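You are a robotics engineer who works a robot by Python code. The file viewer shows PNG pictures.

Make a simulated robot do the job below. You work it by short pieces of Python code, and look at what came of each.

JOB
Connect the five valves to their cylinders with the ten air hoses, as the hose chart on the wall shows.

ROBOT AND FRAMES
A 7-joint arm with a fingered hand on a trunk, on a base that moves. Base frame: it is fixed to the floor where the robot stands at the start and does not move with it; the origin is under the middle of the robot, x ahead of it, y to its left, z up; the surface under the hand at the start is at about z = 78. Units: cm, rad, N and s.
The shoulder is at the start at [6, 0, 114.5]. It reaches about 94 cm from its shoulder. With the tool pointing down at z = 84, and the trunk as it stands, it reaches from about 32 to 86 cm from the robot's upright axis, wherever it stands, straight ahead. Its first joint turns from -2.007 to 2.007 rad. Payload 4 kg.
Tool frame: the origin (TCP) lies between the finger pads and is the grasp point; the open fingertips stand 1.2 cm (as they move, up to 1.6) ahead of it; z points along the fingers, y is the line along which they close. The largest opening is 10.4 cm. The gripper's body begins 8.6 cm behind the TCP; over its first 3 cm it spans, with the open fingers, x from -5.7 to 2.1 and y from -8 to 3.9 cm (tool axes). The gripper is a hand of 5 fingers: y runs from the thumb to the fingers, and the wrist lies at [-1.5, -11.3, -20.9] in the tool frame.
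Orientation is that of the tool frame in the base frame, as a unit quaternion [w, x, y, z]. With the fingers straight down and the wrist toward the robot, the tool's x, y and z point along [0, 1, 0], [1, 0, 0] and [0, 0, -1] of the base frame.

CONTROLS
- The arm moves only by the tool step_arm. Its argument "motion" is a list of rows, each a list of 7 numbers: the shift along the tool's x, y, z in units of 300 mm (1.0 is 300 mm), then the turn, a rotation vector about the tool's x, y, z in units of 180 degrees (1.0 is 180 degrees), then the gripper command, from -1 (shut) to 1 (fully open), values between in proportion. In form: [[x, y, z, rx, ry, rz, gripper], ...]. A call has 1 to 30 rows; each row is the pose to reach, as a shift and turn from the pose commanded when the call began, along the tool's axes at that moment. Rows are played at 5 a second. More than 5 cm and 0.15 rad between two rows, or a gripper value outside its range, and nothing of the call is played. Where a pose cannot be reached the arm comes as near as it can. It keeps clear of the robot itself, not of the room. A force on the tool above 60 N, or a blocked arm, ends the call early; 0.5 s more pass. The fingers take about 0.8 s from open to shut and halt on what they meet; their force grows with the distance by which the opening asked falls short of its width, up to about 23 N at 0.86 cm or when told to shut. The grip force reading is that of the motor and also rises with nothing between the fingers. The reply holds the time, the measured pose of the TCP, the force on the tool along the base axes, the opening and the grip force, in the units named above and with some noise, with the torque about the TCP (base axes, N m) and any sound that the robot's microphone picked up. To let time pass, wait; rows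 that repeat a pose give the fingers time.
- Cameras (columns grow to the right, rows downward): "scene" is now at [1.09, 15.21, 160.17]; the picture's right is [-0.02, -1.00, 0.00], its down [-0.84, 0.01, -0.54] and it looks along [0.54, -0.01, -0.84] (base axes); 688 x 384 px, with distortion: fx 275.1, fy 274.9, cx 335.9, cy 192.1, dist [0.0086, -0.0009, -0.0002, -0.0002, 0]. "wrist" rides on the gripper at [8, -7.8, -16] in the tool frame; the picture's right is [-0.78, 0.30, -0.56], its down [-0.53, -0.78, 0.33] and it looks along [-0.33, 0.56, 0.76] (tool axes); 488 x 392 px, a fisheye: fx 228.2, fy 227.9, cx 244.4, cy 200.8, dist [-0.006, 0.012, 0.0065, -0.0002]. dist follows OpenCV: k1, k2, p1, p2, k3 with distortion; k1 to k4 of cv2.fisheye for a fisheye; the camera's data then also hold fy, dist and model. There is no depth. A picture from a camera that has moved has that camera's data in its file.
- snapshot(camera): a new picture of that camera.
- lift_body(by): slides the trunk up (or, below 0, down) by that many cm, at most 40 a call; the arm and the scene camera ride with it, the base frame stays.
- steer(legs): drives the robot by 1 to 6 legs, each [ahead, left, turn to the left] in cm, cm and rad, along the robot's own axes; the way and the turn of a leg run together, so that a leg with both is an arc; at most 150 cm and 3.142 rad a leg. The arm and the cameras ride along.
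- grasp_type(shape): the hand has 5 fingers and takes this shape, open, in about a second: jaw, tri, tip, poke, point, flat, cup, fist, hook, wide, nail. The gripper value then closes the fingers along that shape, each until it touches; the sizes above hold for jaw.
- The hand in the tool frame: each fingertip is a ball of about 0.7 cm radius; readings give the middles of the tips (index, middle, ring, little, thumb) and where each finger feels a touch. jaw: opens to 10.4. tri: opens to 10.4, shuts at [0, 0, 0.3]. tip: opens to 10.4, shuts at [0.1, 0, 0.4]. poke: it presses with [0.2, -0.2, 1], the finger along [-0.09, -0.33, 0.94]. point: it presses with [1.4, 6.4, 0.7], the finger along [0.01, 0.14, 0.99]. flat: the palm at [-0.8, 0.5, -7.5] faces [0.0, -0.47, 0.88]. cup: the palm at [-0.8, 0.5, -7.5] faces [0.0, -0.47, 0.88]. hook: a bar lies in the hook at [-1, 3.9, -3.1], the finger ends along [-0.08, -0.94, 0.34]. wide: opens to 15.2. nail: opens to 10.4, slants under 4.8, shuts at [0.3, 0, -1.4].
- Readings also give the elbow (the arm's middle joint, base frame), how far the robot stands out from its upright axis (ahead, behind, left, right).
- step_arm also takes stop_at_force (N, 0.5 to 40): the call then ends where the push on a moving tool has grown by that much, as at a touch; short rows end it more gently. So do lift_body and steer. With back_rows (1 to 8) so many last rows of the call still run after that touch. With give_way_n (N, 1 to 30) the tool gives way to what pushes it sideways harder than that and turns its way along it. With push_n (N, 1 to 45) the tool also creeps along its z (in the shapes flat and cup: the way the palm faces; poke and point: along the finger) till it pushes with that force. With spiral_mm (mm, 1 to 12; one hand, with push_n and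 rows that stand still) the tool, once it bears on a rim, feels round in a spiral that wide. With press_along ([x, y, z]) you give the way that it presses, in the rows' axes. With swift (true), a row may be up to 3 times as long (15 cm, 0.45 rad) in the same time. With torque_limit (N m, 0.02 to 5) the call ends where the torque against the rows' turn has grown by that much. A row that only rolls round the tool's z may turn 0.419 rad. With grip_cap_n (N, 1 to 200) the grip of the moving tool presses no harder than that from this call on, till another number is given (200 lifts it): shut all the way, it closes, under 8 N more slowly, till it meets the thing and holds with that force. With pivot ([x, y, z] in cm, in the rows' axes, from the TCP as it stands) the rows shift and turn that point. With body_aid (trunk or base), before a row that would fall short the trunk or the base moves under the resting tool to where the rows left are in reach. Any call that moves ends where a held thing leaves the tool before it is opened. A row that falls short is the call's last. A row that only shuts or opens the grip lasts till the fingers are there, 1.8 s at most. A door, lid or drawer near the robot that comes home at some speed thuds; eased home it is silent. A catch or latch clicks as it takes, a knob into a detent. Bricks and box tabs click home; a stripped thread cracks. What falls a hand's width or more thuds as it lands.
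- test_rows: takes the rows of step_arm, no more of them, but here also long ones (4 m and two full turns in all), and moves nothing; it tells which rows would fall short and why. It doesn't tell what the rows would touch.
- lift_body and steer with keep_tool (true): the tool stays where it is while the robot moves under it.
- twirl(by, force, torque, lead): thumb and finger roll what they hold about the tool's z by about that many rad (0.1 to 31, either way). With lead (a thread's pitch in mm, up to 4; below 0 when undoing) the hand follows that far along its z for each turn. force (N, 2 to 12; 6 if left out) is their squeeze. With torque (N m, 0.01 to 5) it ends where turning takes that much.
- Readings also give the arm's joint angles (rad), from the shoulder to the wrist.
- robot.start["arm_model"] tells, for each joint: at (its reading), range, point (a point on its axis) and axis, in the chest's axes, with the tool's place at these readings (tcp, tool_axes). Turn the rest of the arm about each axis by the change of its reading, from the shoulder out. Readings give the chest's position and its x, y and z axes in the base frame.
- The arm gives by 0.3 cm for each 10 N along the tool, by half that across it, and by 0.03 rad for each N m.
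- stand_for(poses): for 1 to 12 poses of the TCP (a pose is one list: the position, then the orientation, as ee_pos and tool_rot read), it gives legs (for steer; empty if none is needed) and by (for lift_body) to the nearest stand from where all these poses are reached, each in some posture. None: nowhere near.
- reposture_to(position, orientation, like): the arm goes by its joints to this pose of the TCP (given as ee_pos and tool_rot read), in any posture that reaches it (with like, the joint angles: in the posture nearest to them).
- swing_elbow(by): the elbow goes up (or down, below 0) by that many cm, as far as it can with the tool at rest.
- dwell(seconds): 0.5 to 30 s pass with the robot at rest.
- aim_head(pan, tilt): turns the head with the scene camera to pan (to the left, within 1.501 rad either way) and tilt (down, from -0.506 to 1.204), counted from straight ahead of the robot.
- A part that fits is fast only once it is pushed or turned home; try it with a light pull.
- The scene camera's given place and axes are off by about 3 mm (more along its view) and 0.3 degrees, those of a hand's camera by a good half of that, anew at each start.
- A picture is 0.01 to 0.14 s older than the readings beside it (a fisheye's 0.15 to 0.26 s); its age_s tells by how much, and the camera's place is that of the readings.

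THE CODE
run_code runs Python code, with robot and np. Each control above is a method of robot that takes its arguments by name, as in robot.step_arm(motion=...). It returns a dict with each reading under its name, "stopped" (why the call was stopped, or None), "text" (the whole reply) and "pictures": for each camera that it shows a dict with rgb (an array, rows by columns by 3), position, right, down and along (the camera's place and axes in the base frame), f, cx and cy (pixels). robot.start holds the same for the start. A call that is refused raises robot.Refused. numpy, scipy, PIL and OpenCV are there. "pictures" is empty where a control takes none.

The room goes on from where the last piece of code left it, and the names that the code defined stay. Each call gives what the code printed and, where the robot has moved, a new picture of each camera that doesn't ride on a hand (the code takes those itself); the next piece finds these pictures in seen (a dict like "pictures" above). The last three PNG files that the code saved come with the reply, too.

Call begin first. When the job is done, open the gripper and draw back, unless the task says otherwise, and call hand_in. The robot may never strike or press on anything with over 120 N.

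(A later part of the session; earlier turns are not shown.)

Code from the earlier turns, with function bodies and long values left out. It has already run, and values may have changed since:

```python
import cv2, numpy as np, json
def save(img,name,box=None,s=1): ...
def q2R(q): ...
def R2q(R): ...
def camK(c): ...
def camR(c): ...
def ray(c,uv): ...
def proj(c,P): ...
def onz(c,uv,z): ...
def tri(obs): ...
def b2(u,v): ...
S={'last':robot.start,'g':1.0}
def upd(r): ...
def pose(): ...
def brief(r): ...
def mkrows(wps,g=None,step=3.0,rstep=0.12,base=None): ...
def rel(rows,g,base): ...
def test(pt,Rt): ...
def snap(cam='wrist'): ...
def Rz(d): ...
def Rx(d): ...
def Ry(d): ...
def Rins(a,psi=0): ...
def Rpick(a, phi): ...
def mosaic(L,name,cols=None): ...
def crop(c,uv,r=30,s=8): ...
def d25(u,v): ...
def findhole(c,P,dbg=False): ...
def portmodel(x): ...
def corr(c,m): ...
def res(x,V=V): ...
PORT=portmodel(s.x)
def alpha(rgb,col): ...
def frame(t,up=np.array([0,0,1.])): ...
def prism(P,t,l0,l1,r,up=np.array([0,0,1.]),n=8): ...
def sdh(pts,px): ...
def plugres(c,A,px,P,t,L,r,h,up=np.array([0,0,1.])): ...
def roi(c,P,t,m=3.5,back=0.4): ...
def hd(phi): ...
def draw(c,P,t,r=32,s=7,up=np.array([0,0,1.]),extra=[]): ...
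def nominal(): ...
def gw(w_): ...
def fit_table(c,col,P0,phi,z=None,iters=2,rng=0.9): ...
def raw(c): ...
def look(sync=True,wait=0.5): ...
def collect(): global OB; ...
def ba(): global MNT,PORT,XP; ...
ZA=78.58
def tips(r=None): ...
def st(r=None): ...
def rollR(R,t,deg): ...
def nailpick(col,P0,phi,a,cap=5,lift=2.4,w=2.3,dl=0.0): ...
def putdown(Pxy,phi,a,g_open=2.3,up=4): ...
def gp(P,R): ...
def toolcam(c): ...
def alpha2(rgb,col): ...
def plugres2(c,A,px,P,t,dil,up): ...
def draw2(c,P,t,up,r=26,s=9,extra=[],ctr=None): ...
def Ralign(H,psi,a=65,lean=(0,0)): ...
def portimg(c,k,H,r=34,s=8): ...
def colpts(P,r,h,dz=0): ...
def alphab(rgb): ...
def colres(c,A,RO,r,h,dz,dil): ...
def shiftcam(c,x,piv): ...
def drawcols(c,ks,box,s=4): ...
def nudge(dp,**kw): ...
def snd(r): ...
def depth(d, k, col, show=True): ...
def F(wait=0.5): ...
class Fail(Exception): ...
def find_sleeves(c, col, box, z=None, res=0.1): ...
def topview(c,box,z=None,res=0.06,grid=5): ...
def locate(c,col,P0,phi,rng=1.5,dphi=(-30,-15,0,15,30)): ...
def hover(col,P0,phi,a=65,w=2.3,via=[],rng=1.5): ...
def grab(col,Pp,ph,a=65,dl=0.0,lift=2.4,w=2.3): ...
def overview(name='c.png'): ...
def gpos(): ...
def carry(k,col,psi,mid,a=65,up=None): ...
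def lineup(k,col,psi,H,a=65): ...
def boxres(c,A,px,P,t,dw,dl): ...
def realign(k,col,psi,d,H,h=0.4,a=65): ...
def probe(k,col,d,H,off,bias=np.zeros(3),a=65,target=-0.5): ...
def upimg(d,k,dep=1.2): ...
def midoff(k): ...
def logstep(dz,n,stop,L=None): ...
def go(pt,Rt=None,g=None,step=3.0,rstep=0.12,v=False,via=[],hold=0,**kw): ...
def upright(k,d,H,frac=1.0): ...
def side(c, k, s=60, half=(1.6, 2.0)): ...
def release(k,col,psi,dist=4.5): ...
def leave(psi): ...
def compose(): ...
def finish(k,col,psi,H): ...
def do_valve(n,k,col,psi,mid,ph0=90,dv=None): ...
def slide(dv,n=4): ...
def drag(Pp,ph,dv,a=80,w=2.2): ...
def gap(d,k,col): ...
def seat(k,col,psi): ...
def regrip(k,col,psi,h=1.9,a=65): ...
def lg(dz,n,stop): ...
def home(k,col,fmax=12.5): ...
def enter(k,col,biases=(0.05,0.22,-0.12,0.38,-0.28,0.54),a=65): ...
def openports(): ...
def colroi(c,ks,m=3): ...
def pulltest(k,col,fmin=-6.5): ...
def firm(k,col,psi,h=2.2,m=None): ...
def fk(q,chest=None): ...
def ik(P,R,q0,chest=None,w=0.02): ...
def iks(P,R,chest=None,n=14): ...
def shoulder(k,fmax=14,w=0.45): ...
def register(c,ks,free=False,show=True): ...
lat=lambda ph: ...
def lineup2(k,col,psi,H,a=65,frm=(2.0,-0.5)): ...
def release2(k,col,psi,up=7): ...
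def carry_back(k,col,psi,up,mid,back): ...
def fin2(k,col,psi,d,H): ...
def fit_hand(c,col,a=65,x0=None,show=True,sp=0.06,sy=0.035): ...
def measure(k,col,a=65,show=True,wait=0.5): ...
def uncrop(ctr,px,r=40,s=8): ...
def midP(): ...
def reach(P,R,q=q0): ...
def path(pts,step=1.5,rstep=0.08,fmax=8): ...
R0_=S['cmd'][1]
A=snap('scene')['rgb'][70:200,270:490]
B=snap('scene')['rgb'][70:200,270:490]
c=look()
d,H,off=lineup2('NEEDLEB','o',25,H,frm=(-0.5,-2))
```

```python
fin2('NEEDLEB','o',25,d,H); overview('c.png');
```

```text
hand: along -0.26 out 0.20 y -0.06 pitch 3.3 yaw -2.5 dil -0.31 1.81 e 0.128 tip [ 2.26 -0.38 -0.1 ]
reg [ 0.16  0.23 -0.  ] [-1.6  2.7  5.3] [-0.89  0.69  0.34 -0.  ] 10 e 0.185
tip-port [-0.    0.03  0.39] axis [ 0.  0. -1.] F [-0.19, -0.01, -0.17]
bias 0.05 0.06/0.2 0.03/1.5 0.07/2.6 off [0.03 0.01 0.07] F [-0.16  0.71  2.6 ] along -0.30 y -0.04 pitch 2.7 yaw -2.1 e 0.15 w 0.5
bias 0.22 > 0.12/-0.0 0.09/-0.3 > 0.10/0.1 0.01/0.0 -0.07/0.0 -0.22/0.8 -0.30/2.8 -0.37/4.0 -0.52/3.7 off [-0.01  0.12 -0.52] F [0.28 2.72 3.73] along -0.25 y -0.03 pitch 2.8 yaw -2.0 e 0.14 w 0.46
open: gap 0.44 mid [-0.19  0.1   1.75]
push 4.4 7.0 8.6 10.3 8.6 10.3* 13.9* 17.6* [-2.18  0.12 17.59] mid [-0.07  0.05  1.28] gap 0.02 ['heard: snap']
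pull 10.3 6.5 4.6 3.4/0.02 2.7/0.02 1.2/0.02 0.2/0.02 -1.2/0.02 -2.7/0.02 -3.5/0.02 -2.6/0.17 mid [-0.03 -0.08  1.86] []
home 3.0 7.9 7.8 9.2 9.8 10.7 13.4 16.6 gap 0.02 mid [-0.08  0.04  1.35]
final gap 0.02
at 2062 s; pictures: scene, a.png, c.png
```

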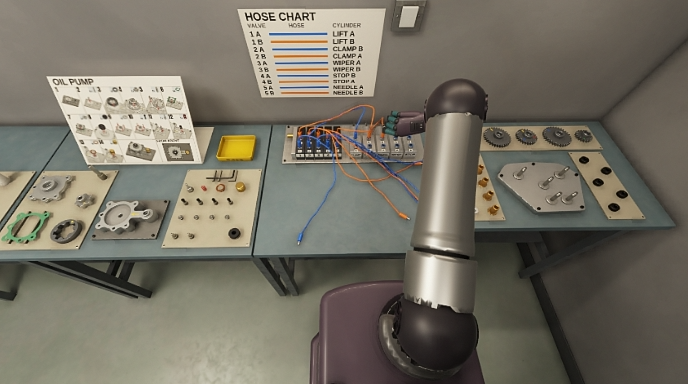

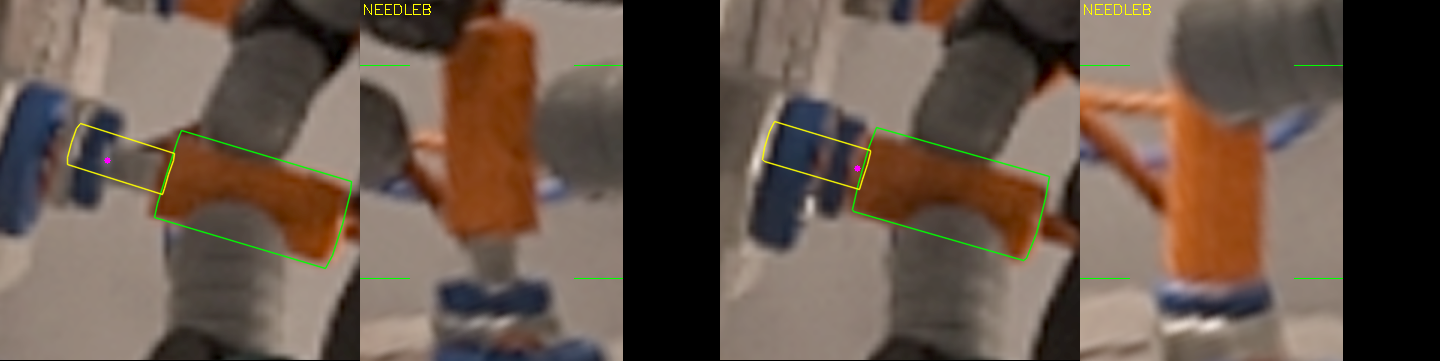

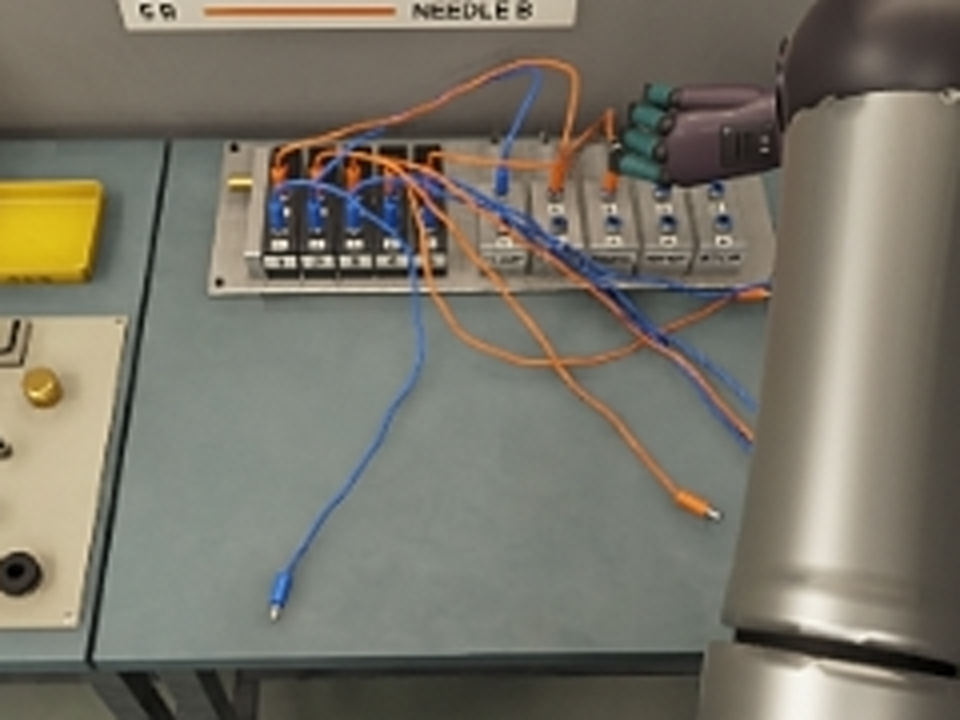

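```python
r=go(*gp([49,-13,85],Rpick(80,245)),g=gw(2.3),via=[gp([60,-10,98],Rins(60,10)),gp([52,-13,96],Rpick(80,190))],step=2.5,rstep=0.1); print(r['stopped'],r['joint angles'])
c=look()
Pa,pha,e,sc=locate(c,'b',np.array([46.6,-14.9,ZA]),np.radians(-110),1.0); print(Pa,np.degrees(pha),e,sc)
Pb,phb,e,sc=locate(c,'o',np.array([48,-15.1,ZA]),np.radians(-115),1.0); print(Pb,np.degrees(phb),e,sc)
mosaic([draw(c,Pa,hd(pha),r=36,s=5),draw(c,Pb,hd(phb),r=36,s=5)],'a.png'); save(c['rgb'],'b.png',s=2); save(topview(c,(36,60,-26,-2),z=78.6,res=0.03),'c.png')
```

```text
None [-0.145, 1.269, -0.698, 1.21, -2.573, -1.564, -0.099]
[ 46.7  -15.    78.58] -119.37342953419787 0.2702499207743626 0.9563821475021764
[ 48.09 -15.23  78.58] -120.47962475413779 0.196767173073813 0.9497282247543335
at 2069 s; pictures: scene, a.png, b.png, c.png
```

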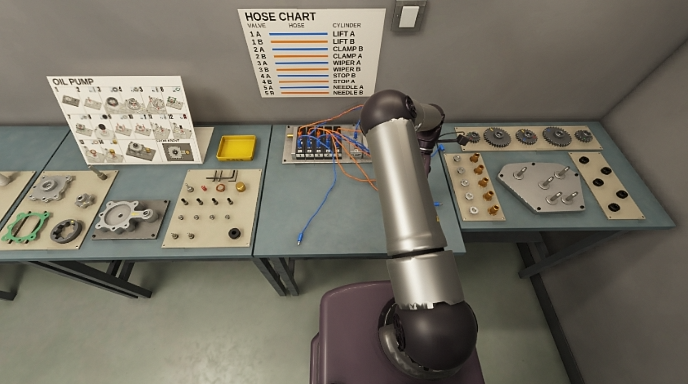

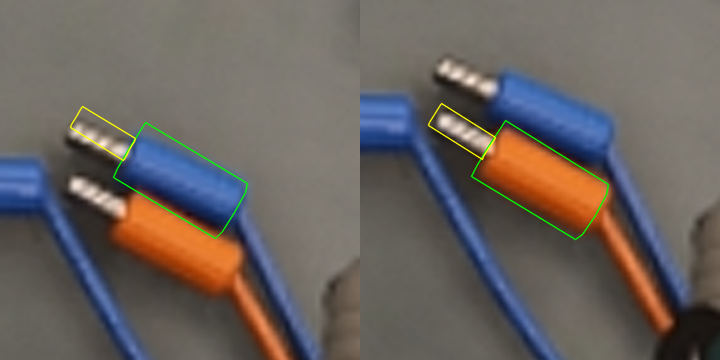

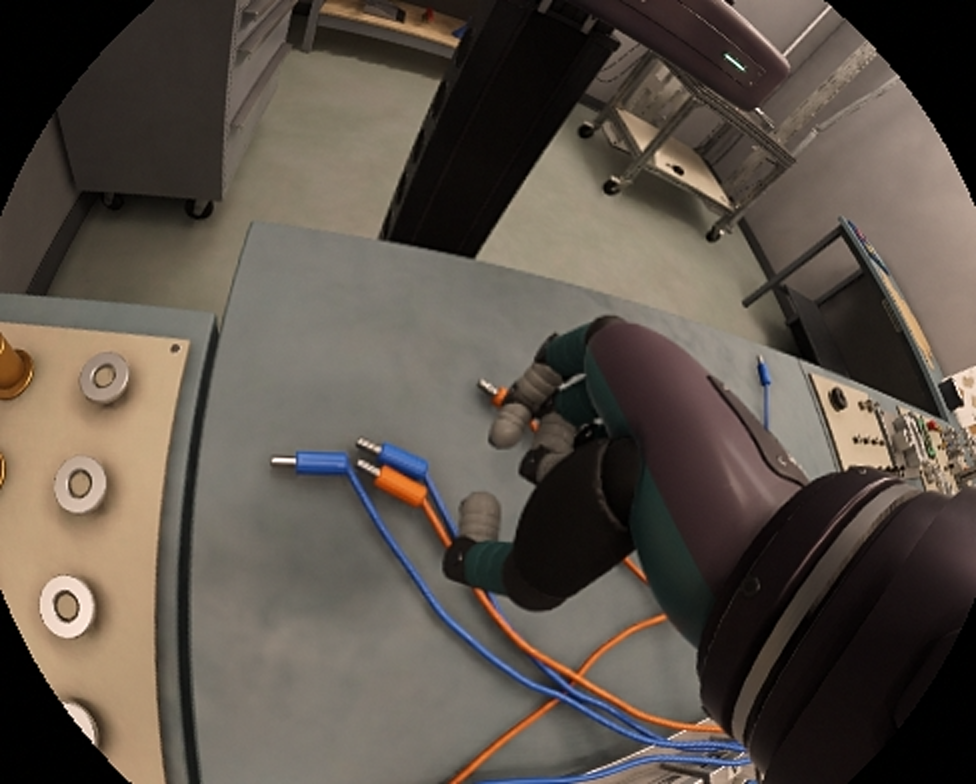

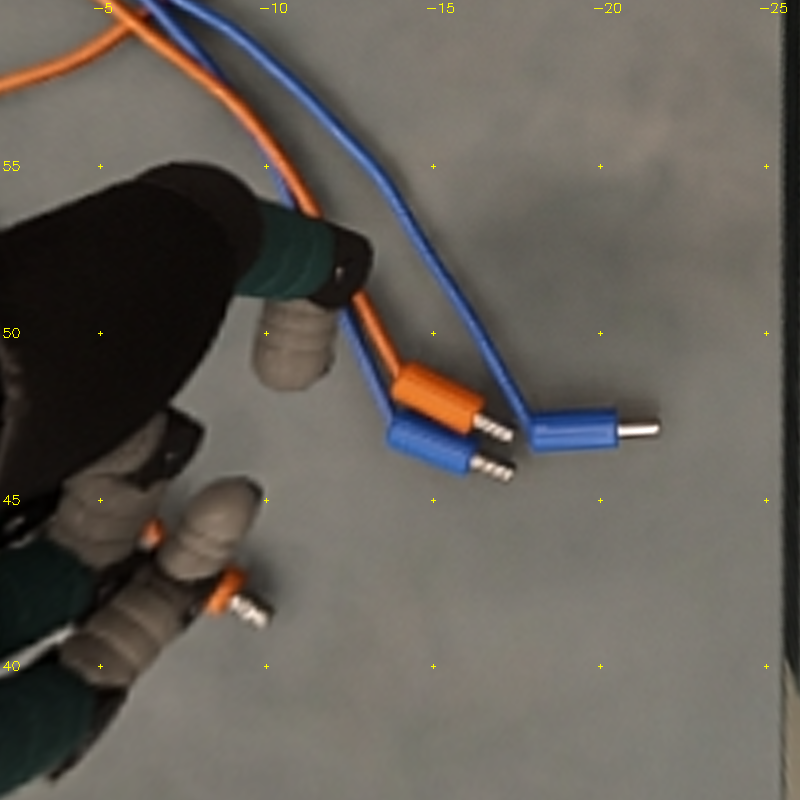

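```python
ph=np.radians(243); td=hd(ph+np.pi/2)
grv=(Pa+Pb)/2-0.2*hd(ph)
drag(grv-1.55*td,ph,np.array([-5,0.3,0]),w=1.6)
r=go(*gp([50,-13,85],Rpick(80,245)),g=gw(2.3),step=2)
c=look(); save(topview(c,(36,60,-26,-2),z=78.6,res=0.03),'c.png')
```

```text
at 2092 s; pictures: scene, c.png
```

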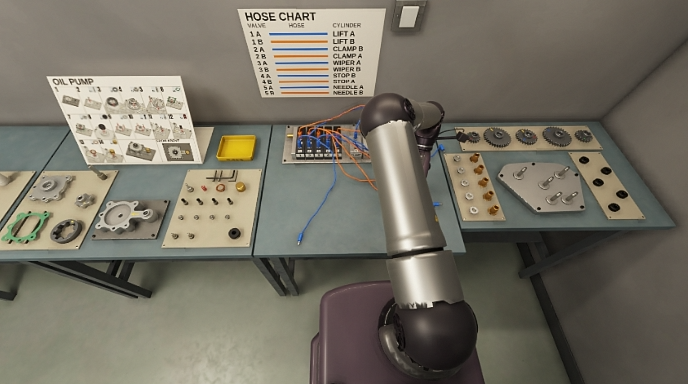

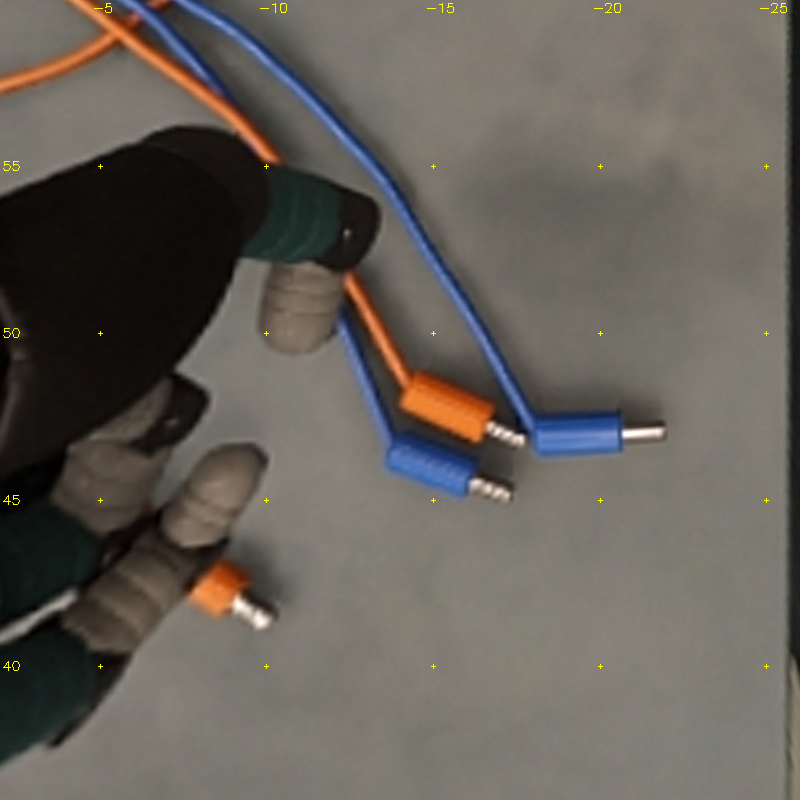

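```python
Pa,pha,e,sc=locate(c,'b',np.array([46.0,-15,ZA]),np.radians(-110),1.0); print(Pa,np.degrees(pha),e,sc)
Pb,phb,e,sc=locate(c,'o',np.array([47.8,-15.4,ZA]),np.radians(-115),1.0); print(Pb,np.degrees(phb),e,sc)
ph=np.radians(248); td=hd(ph+np.pi/2); Rp=Rpick(85,248)
grv=(Pa+Pb)/2-0.2*hd(ph); C=grv-1.6*td
go(*gp(C+[0,0,1.8],Rp),g=gw(1.7),via=[gp(C+[0,0,3.5],Rp)],step=2)
L=[]
for i in range(4):
    P=gpos(); r=go(*gp(np.r_[P[:2],78.5],Rp),step=0.15,stop_at_force=2.5)
    c=look(sync=False); print(gpos(),st()); L.append(crop(c,(245,240),40,4))
    if gpos()[2]<79.0: break
    nudge(-td*0.35,step=0.2)
mosaic(L,'a.png')
```

```text
[ 46.1  -14.98  78.58] -116.55628617369184 0.22146491716963873 0.9356508593559265
[ 47.79 -15.52  78.58] -118.34576002933012 0.22404195701727292 0.9365971426963806
[ 45.44 -14.34  79.72] z idx 79.60 th 79.83 tips [ 0.32  1.57 -1.25] [ 0.31 -1.54 -1.49] touch None w 1.64 gf 0.1 F [-0.22, -0.22, -0.15]
[ 45.18 -14.26  79.59] z idx 79.46 th 79.55 tips [ 0.32  1.57 -1.25] [ 0.24 -1.58 -1.36] touch [None, None, None, None, [0.09, -2.54, -0.92]] w 1.63 gf 0.1 F [0.11, -0.45, 0.82]
[ 44.82 -14.22  79.6 ] z idx 79.44 th 79.72 tips [ 0.32  1.57 -1.25] [ 0.22 -1.6  -1.55] touch None w 1.69 gf 0.0 F [-0.28, -0.24, 0.37]
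[ 44.47 -14.06  79.62] z idx 79.47 th 79.75 tips [ 0.32  1.57 -1.25] [ 0.22 -1.6  -1.55] touch [None, None, None, None, [-0.12, -2.72, -0.96]] w 1.66 gf 0.1 F [-0.3, -0.19, -0.07]
at 2105 s; pictures: scene, a.png
```

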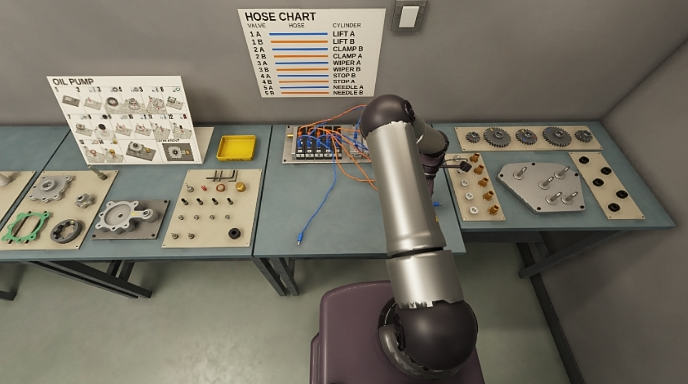

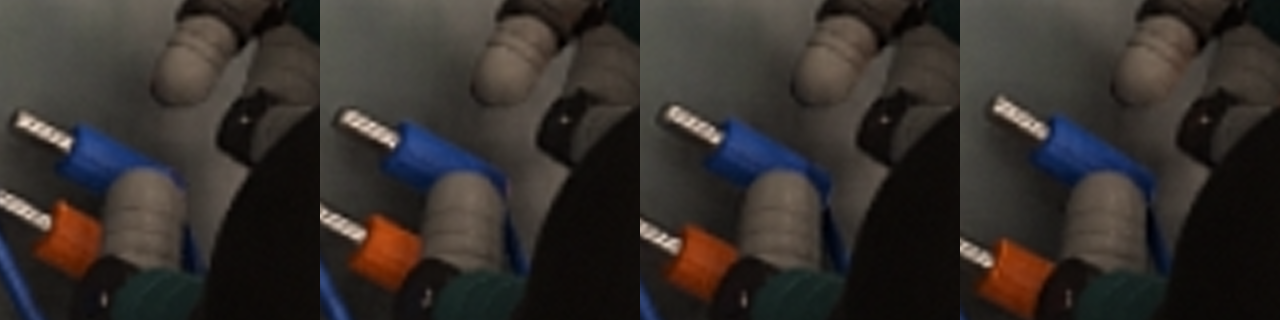

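```python
L=[]
for i in range(8):
    nudge(-td*0.35+hd(ph)*0.15,step=0.2)
    P=gpos(); r=go(*gp(np.r_[P[:2],78.8],Rp),step=0.15,stop_at_force=2.0)
    c=look(sync=False); print(gpos(),c['r'].get('touch')); L.append(crop(c,(245,240),40,4))
    if gpos()[2]<79.0: break
mosaic(L,'a.png',4)
```

```text
[ 43.74 -13.92  79.42] [None, None, None, None, [0.03, -3.63, -1.3]]
[ 43.41 -13.93  79.45] [None, None, None, None, [-0.03, -3.95, -1.17]]
[ 43.06 -13.91  79.45] [None, None, None, None, [-0.02, -3.88, -1.13]]
[ 42.73 -13.93  79.23] [None, None, None, None, [0.02, -4.26, -1.14]]
[ 42.35 -13.94  78.8 ] None
at 2118 s; pictures: scene, a.png
```

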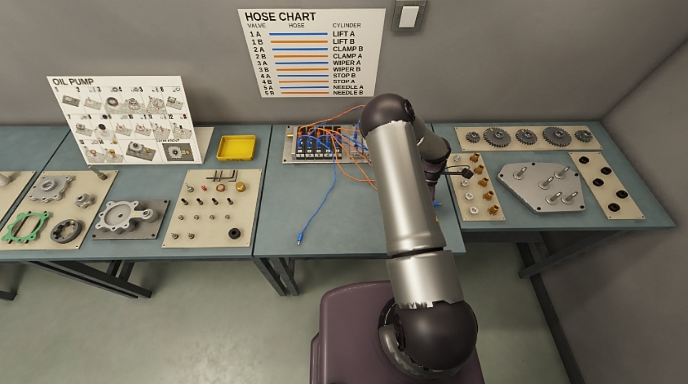

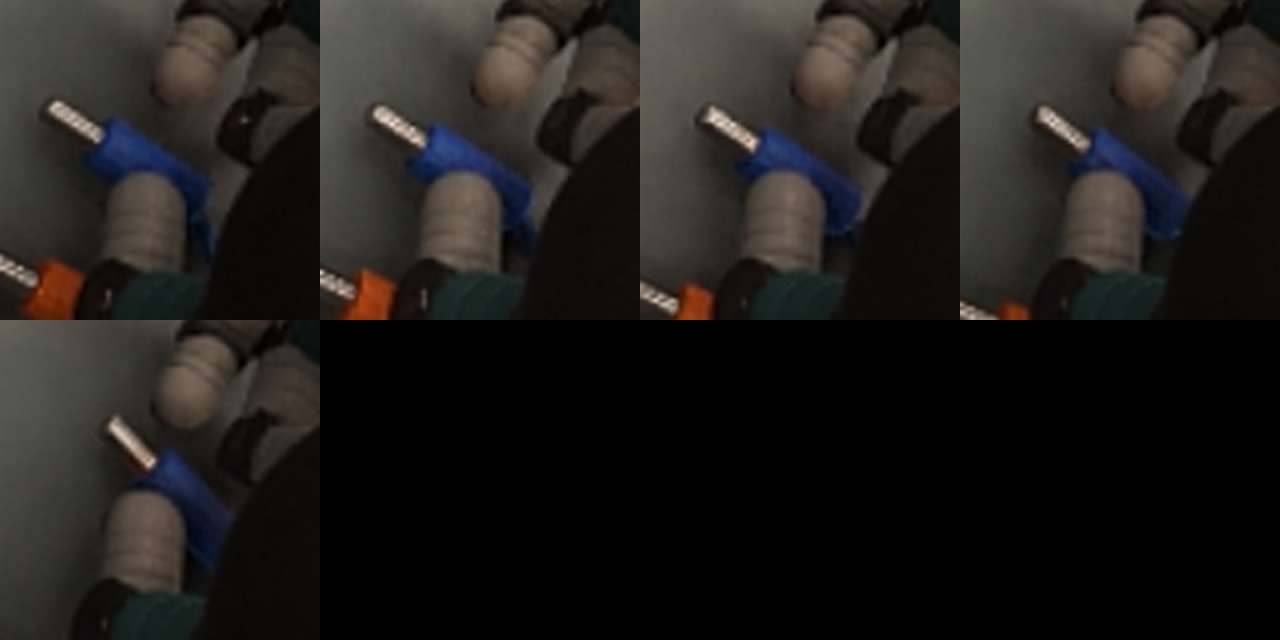

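```python
nudge(-td*1.0-hd(ph)*0.3+[0,0,0.05],step=0.3,stop_at_force=4); nudge(td*0.4); nudge([0,0,4],step=1)
r=go(*gp([50,-13,85],Rpick(80,245)),g=gw(2.3),step=2)
c=look(); save(topview(c,(36,60,-26,-2),z=78.6,res=0.03),'c.png')
```

```text
at 2124 s; pictures: scene, c.png
```

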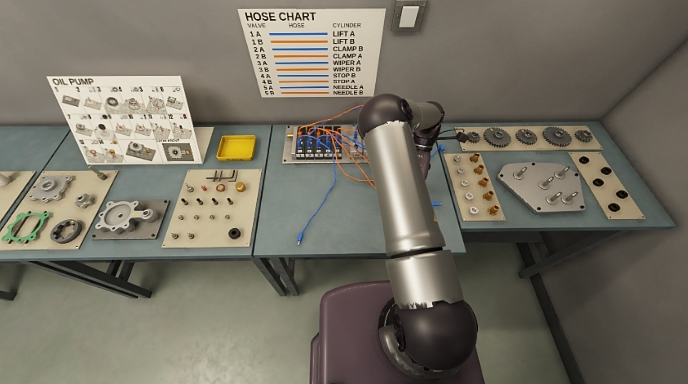

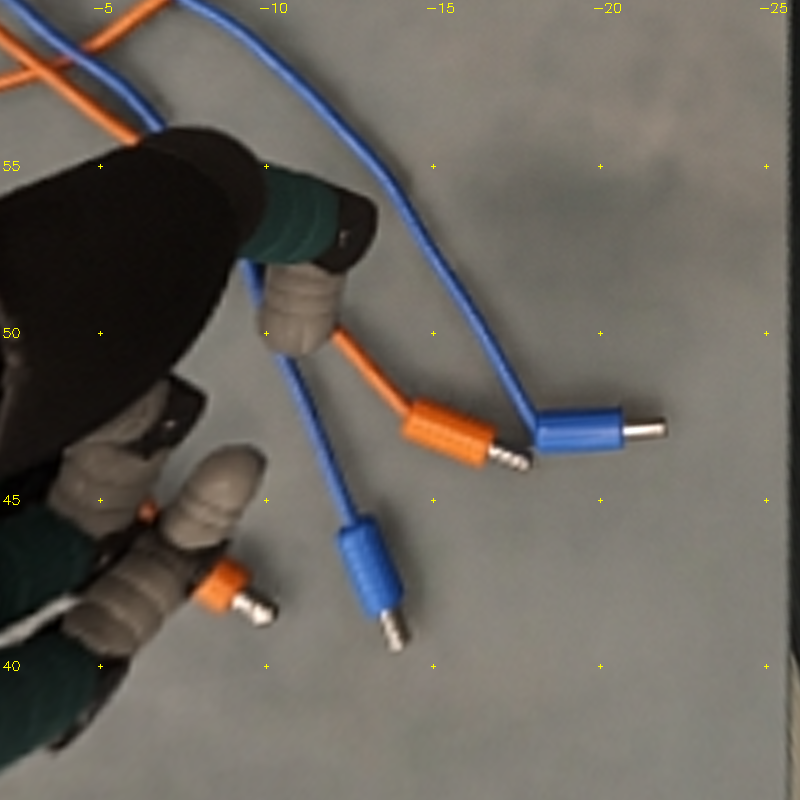

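```python
Pp,ph=hover('o',(47.05,-15.4),np.radians(-113),w=1.9)
H=grab('o',Pp,ph,w=1.9); print(S['last']['joint angles'])
```

```text
plug [ 46.84 -15.37  78.58] -115.4 e 0.15 sc 0.99
G at [ 46.85 -15.5   78.79] None
z idx 80.92 th 80.99 tips [ 0.37  0.81 -1.36] [ 0.33 -1.18 -1.46] touch [[0.32, 0.46, -1.19], None, None, None, [0.41, -0.68, -1.27]] w 0.52 gf 9.4 F [-0.08, 0.16, 0.04]
hand: along -0.14 out 0.20 y -0.04 pitch 2.4 yaw -1.8 dil 0.20 1.66 e 0.137 tip [ 2.4  -0.3  -0.11]
[-0.241, 1.47, -0.859, 1.159, -2.534, -1.564, 0.007]
at 2136 s; pictures: scene, a.png
```

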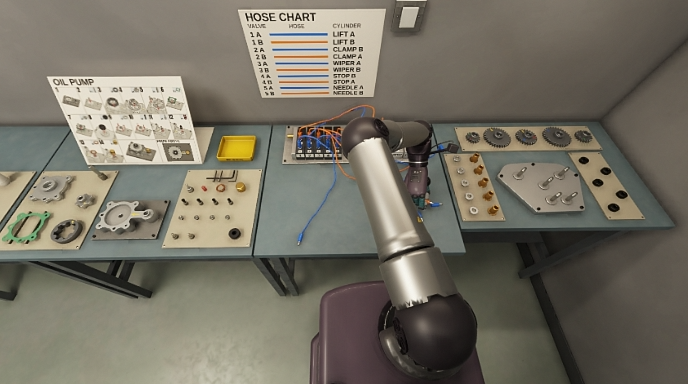

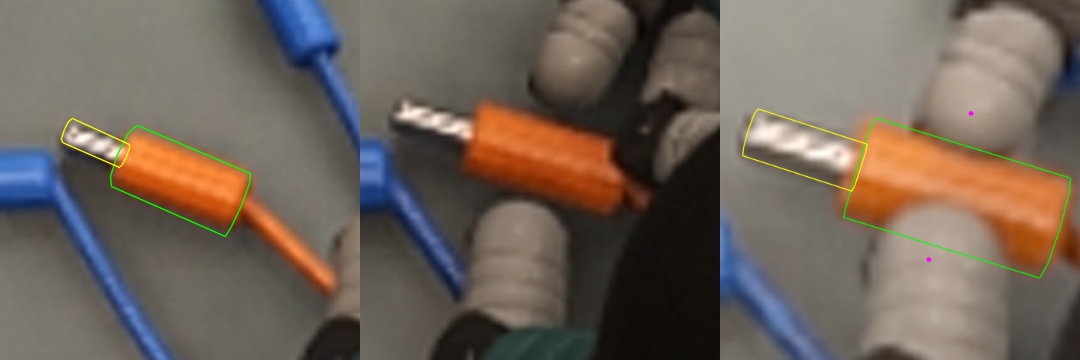

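```python
R0_=S['cmd'][1]
path([((50,-15,89),R0_),((56,-17,97),Rpick(90,195)),((66,-19,101),Rins(65,0))])
c=look(); H=fit_hand(c,'o'); save(c['rgb'],'b.png',s=2); overview('c.png'); save(H['img'],'a.png')
```

```text
[ 50 -15  89] w 0.52 F [0.2, 0.5, -0.1] [[0.29, 0.43, -1.2], None, None, None, [0.47, -0.69, -1.32]] []
[ 56 -17  97] w 0.51 F [-0.2, -0.2, -0.8] [[0.38, 0.44, -1.21], None, None, None, [0.35, -0.63, -1.33]] []
[ 66 -19 101] w 0.51 F [-0.7, -0.5, -0.9] [[0.28, 0.37, -1.19], None, None, None, [0.4, -0.64, -1.28]] []
hand: along -0.13 out 0.21 y -0.06 pitch 1.5 yaw -1.2 dil -0.29 1.20 e 0.133 tip [ 2.42 -0.29 -0.13]
at 2145 s; pictures: scene, b.png, c.png, a.png
```

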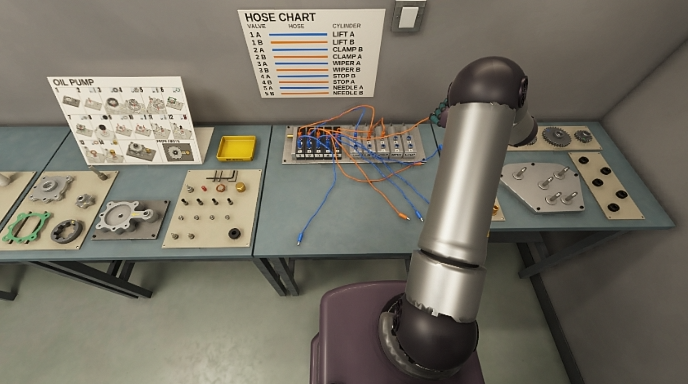

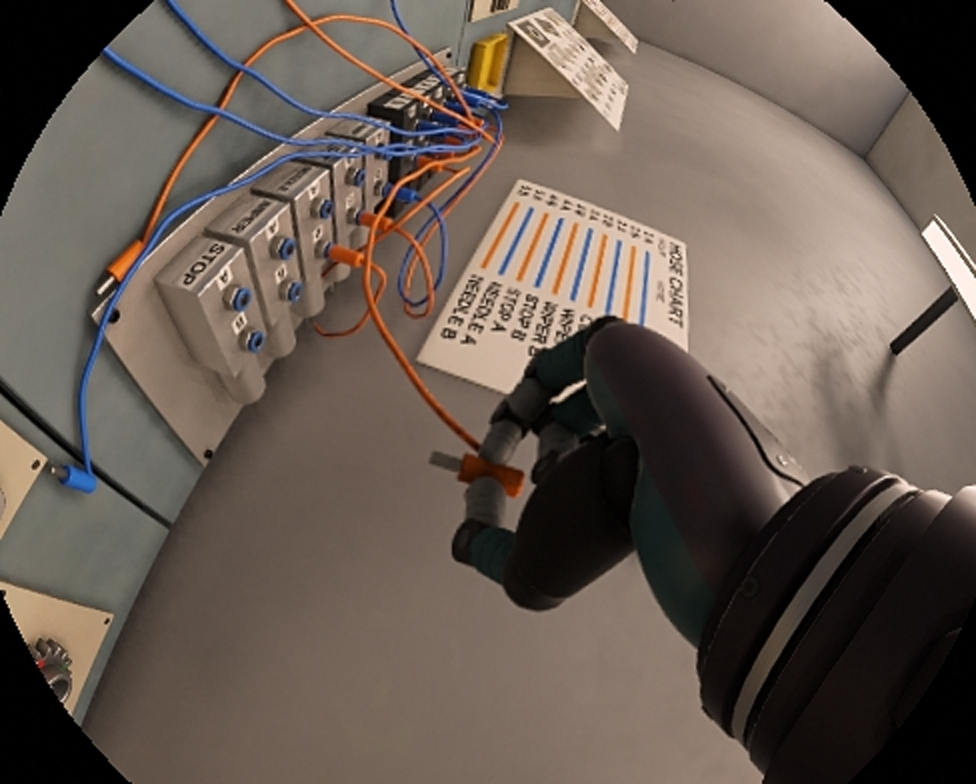

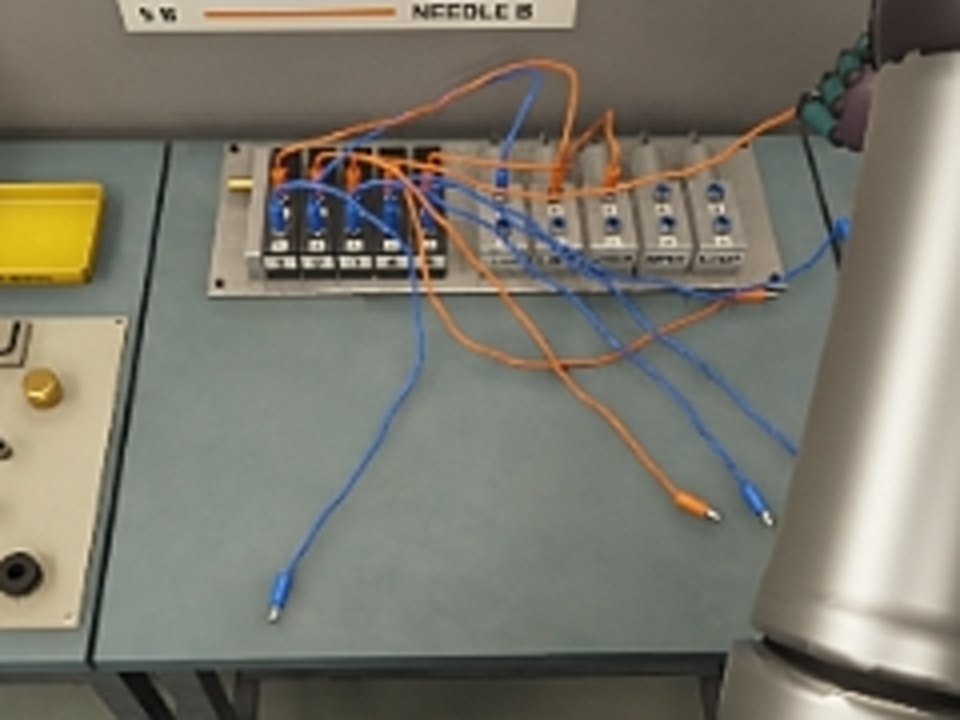

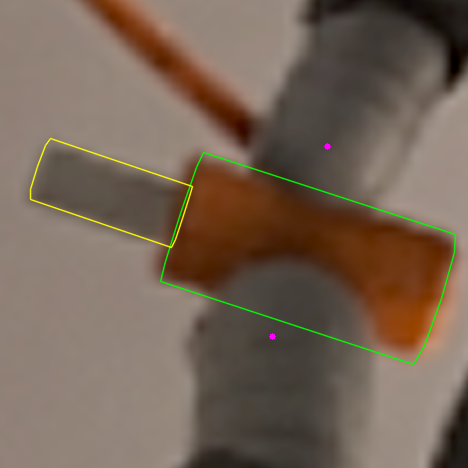

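```python
def avg(cam='scene',n=6):
    return np.mean([snap(cam)['rgb'].astype(float) for i in range(n)],0)
def zoom(A,box=(290,105,370,170),s=9):
    x0,y0,x1,y1=box; return cv2.resize(np.clip(A[y0:y1,x0:x1],0,255).astype(np.uint8),None,fx=s,fy=s,interpolation=cv2.INTER_CUBIC)
A=avg(); ca=snap('scene')
path([((70,-8,114),Rins(65,0))]); robot.dwell(seconds=0.5)
B=avg(); cb=snap('scene'); print(ca['position'],cb['position'])
mosaic([zoom(A),zoom(B)],'a.png'); c=look(); H=fit_hand(c,'o'); save(c['rgb'],'b.png',s=2)
```

```text
[ 70  -8 114] w 0.51 F [0.8, -0.1, 0.2] [[0.33, 0.41, -1.16], None, None, None, [0.37, -0.63, -1.19]] []
[  1.24  15.14 159.64] [  1.23  15.22 159.63]
hand: along -0.12 out 0.21 y -0.01 pitch -2.4 yaw 1.8 dil 0.04 1.26 e 0.193 tip [ 2.51 -0.12 -0.29]
at 2149 s; pictures: scene, a.png, b.png
```

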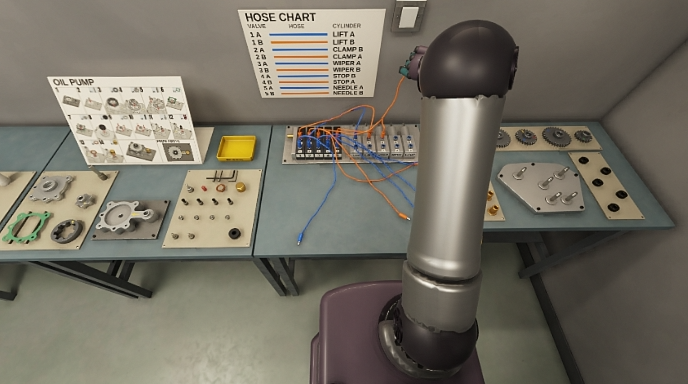

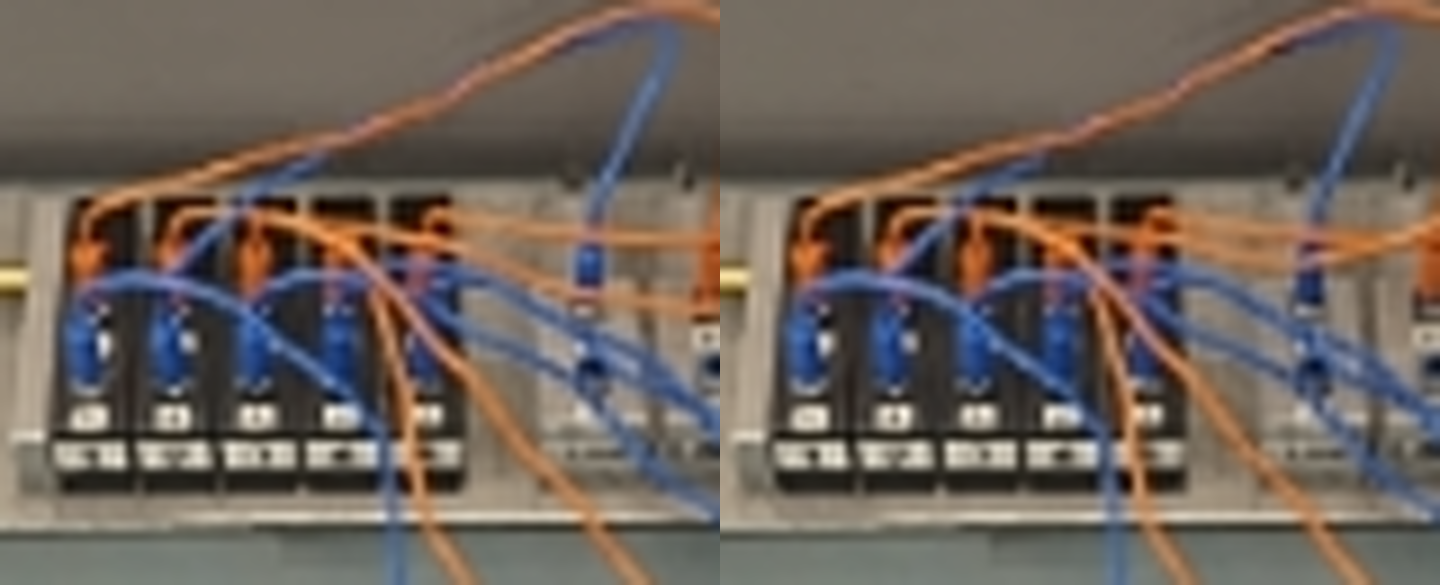

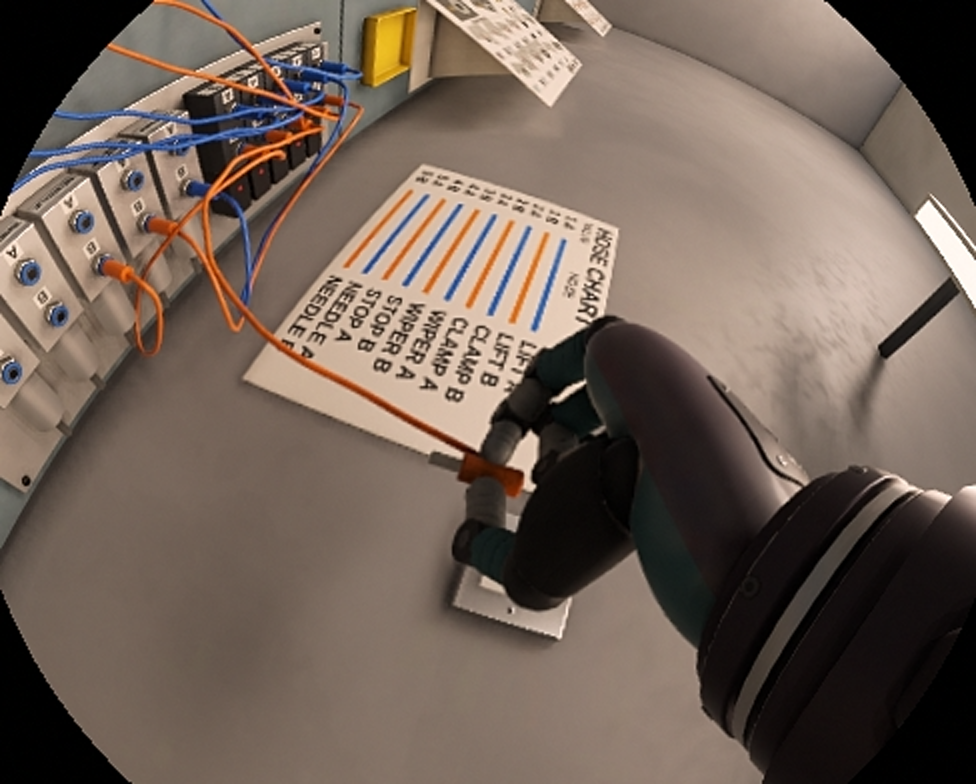

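```python
W=avg('wrist',8); d=register(c,openports())
def marked(W,d,ctr,r,s,ks,h=2.6):
    im=crop(np.clip(W,0,255).astype(np.uint8),ctr,r,s)
    for k in ks:
        uv=(proj(d,(PORT[k]+[0,0,h])[None])[0]-np.array(ctr)+r)*s; cv2.putText(im,k,(int(uv[0])-8,int(uv[1])+4),0,0.45,(255,255,255),1)
    return im
save(marked(W,d,(140,70),45,11,[f'{i}{x}' for i in range(1,6) for x in 'AB'],h=1.3),'a.png')
```

```text
no collars
at 2149 s; pictures: a.png
```

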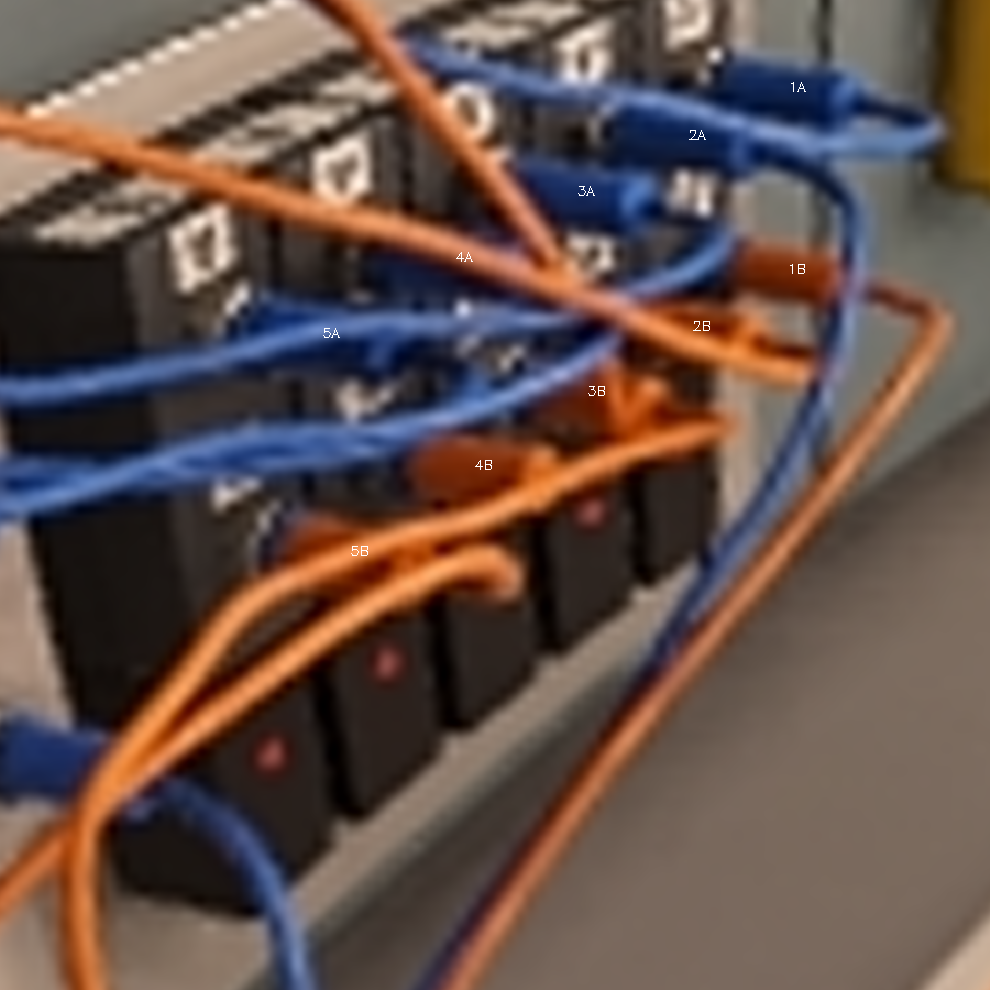

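```python
path([((72,-21,103),Rins(65,0)),((79,-22,98),Rins(65,0)),((80,-20,90),Rins(65,10)),((75,-14,90),Rins(65,20))])
c=look(); H=fit_hand(c,'o')
d,H,off=lineup2('WIPERB','o',25,H,frm=(-0.5,-2)); overview('c.png');
```

```text
[ 72 -21 103] w 0.51 F [0.0, -0.5, -0.4] [[0.29, 0.35, -1.14], None, None, None, [0.4, -0.6, -1.28]] []
[ 79 -22  98] w 0.51 F [-0.4, 0.7, -1.1] [[0.32, 0.33, -1.11], None, None, None, [0.24, -0.75, -1.35]] []
[ 80 -20  90] w 0.51 F [0.3, 0.2, -0.8] [[0.24, 0.33, -1.13], None, None, None, [0.33, -0.67, -1.33]] []
[ 75 -14  90] w 0.51 F [-0.5, -0.1, -1.3] [[0.4, 0.45, -1.11], None, None, None, [0.37, -0.73, -1.32]] []
hand: along -0.14 out 0.21 y -0.05 pitch 2.2 yaw -1.6 dil -0.13 1.32 e 0.163 tip [ 2.4  -0.31 -0.11]
hand: along -0.07 out 0.22 y -0.12 pitch 11.7 yaw -8.8 dil 4.10 0.68 e 0.240 tip [ 2.18 -0.71  0.23]
reg [-0.02  0.18  0.02] [ 0.   1.1 -0.4] [-1.19  0.69  0.34 -0.  ] 5 e 0.128
tip-port [ 0.58 -0.09  0.52] axis [ 0.27 -0.06 -0.96] F [0.04, 0.04, -0.09]
at 2165 s; pictures: scene, a.png, b.png, c.png
```

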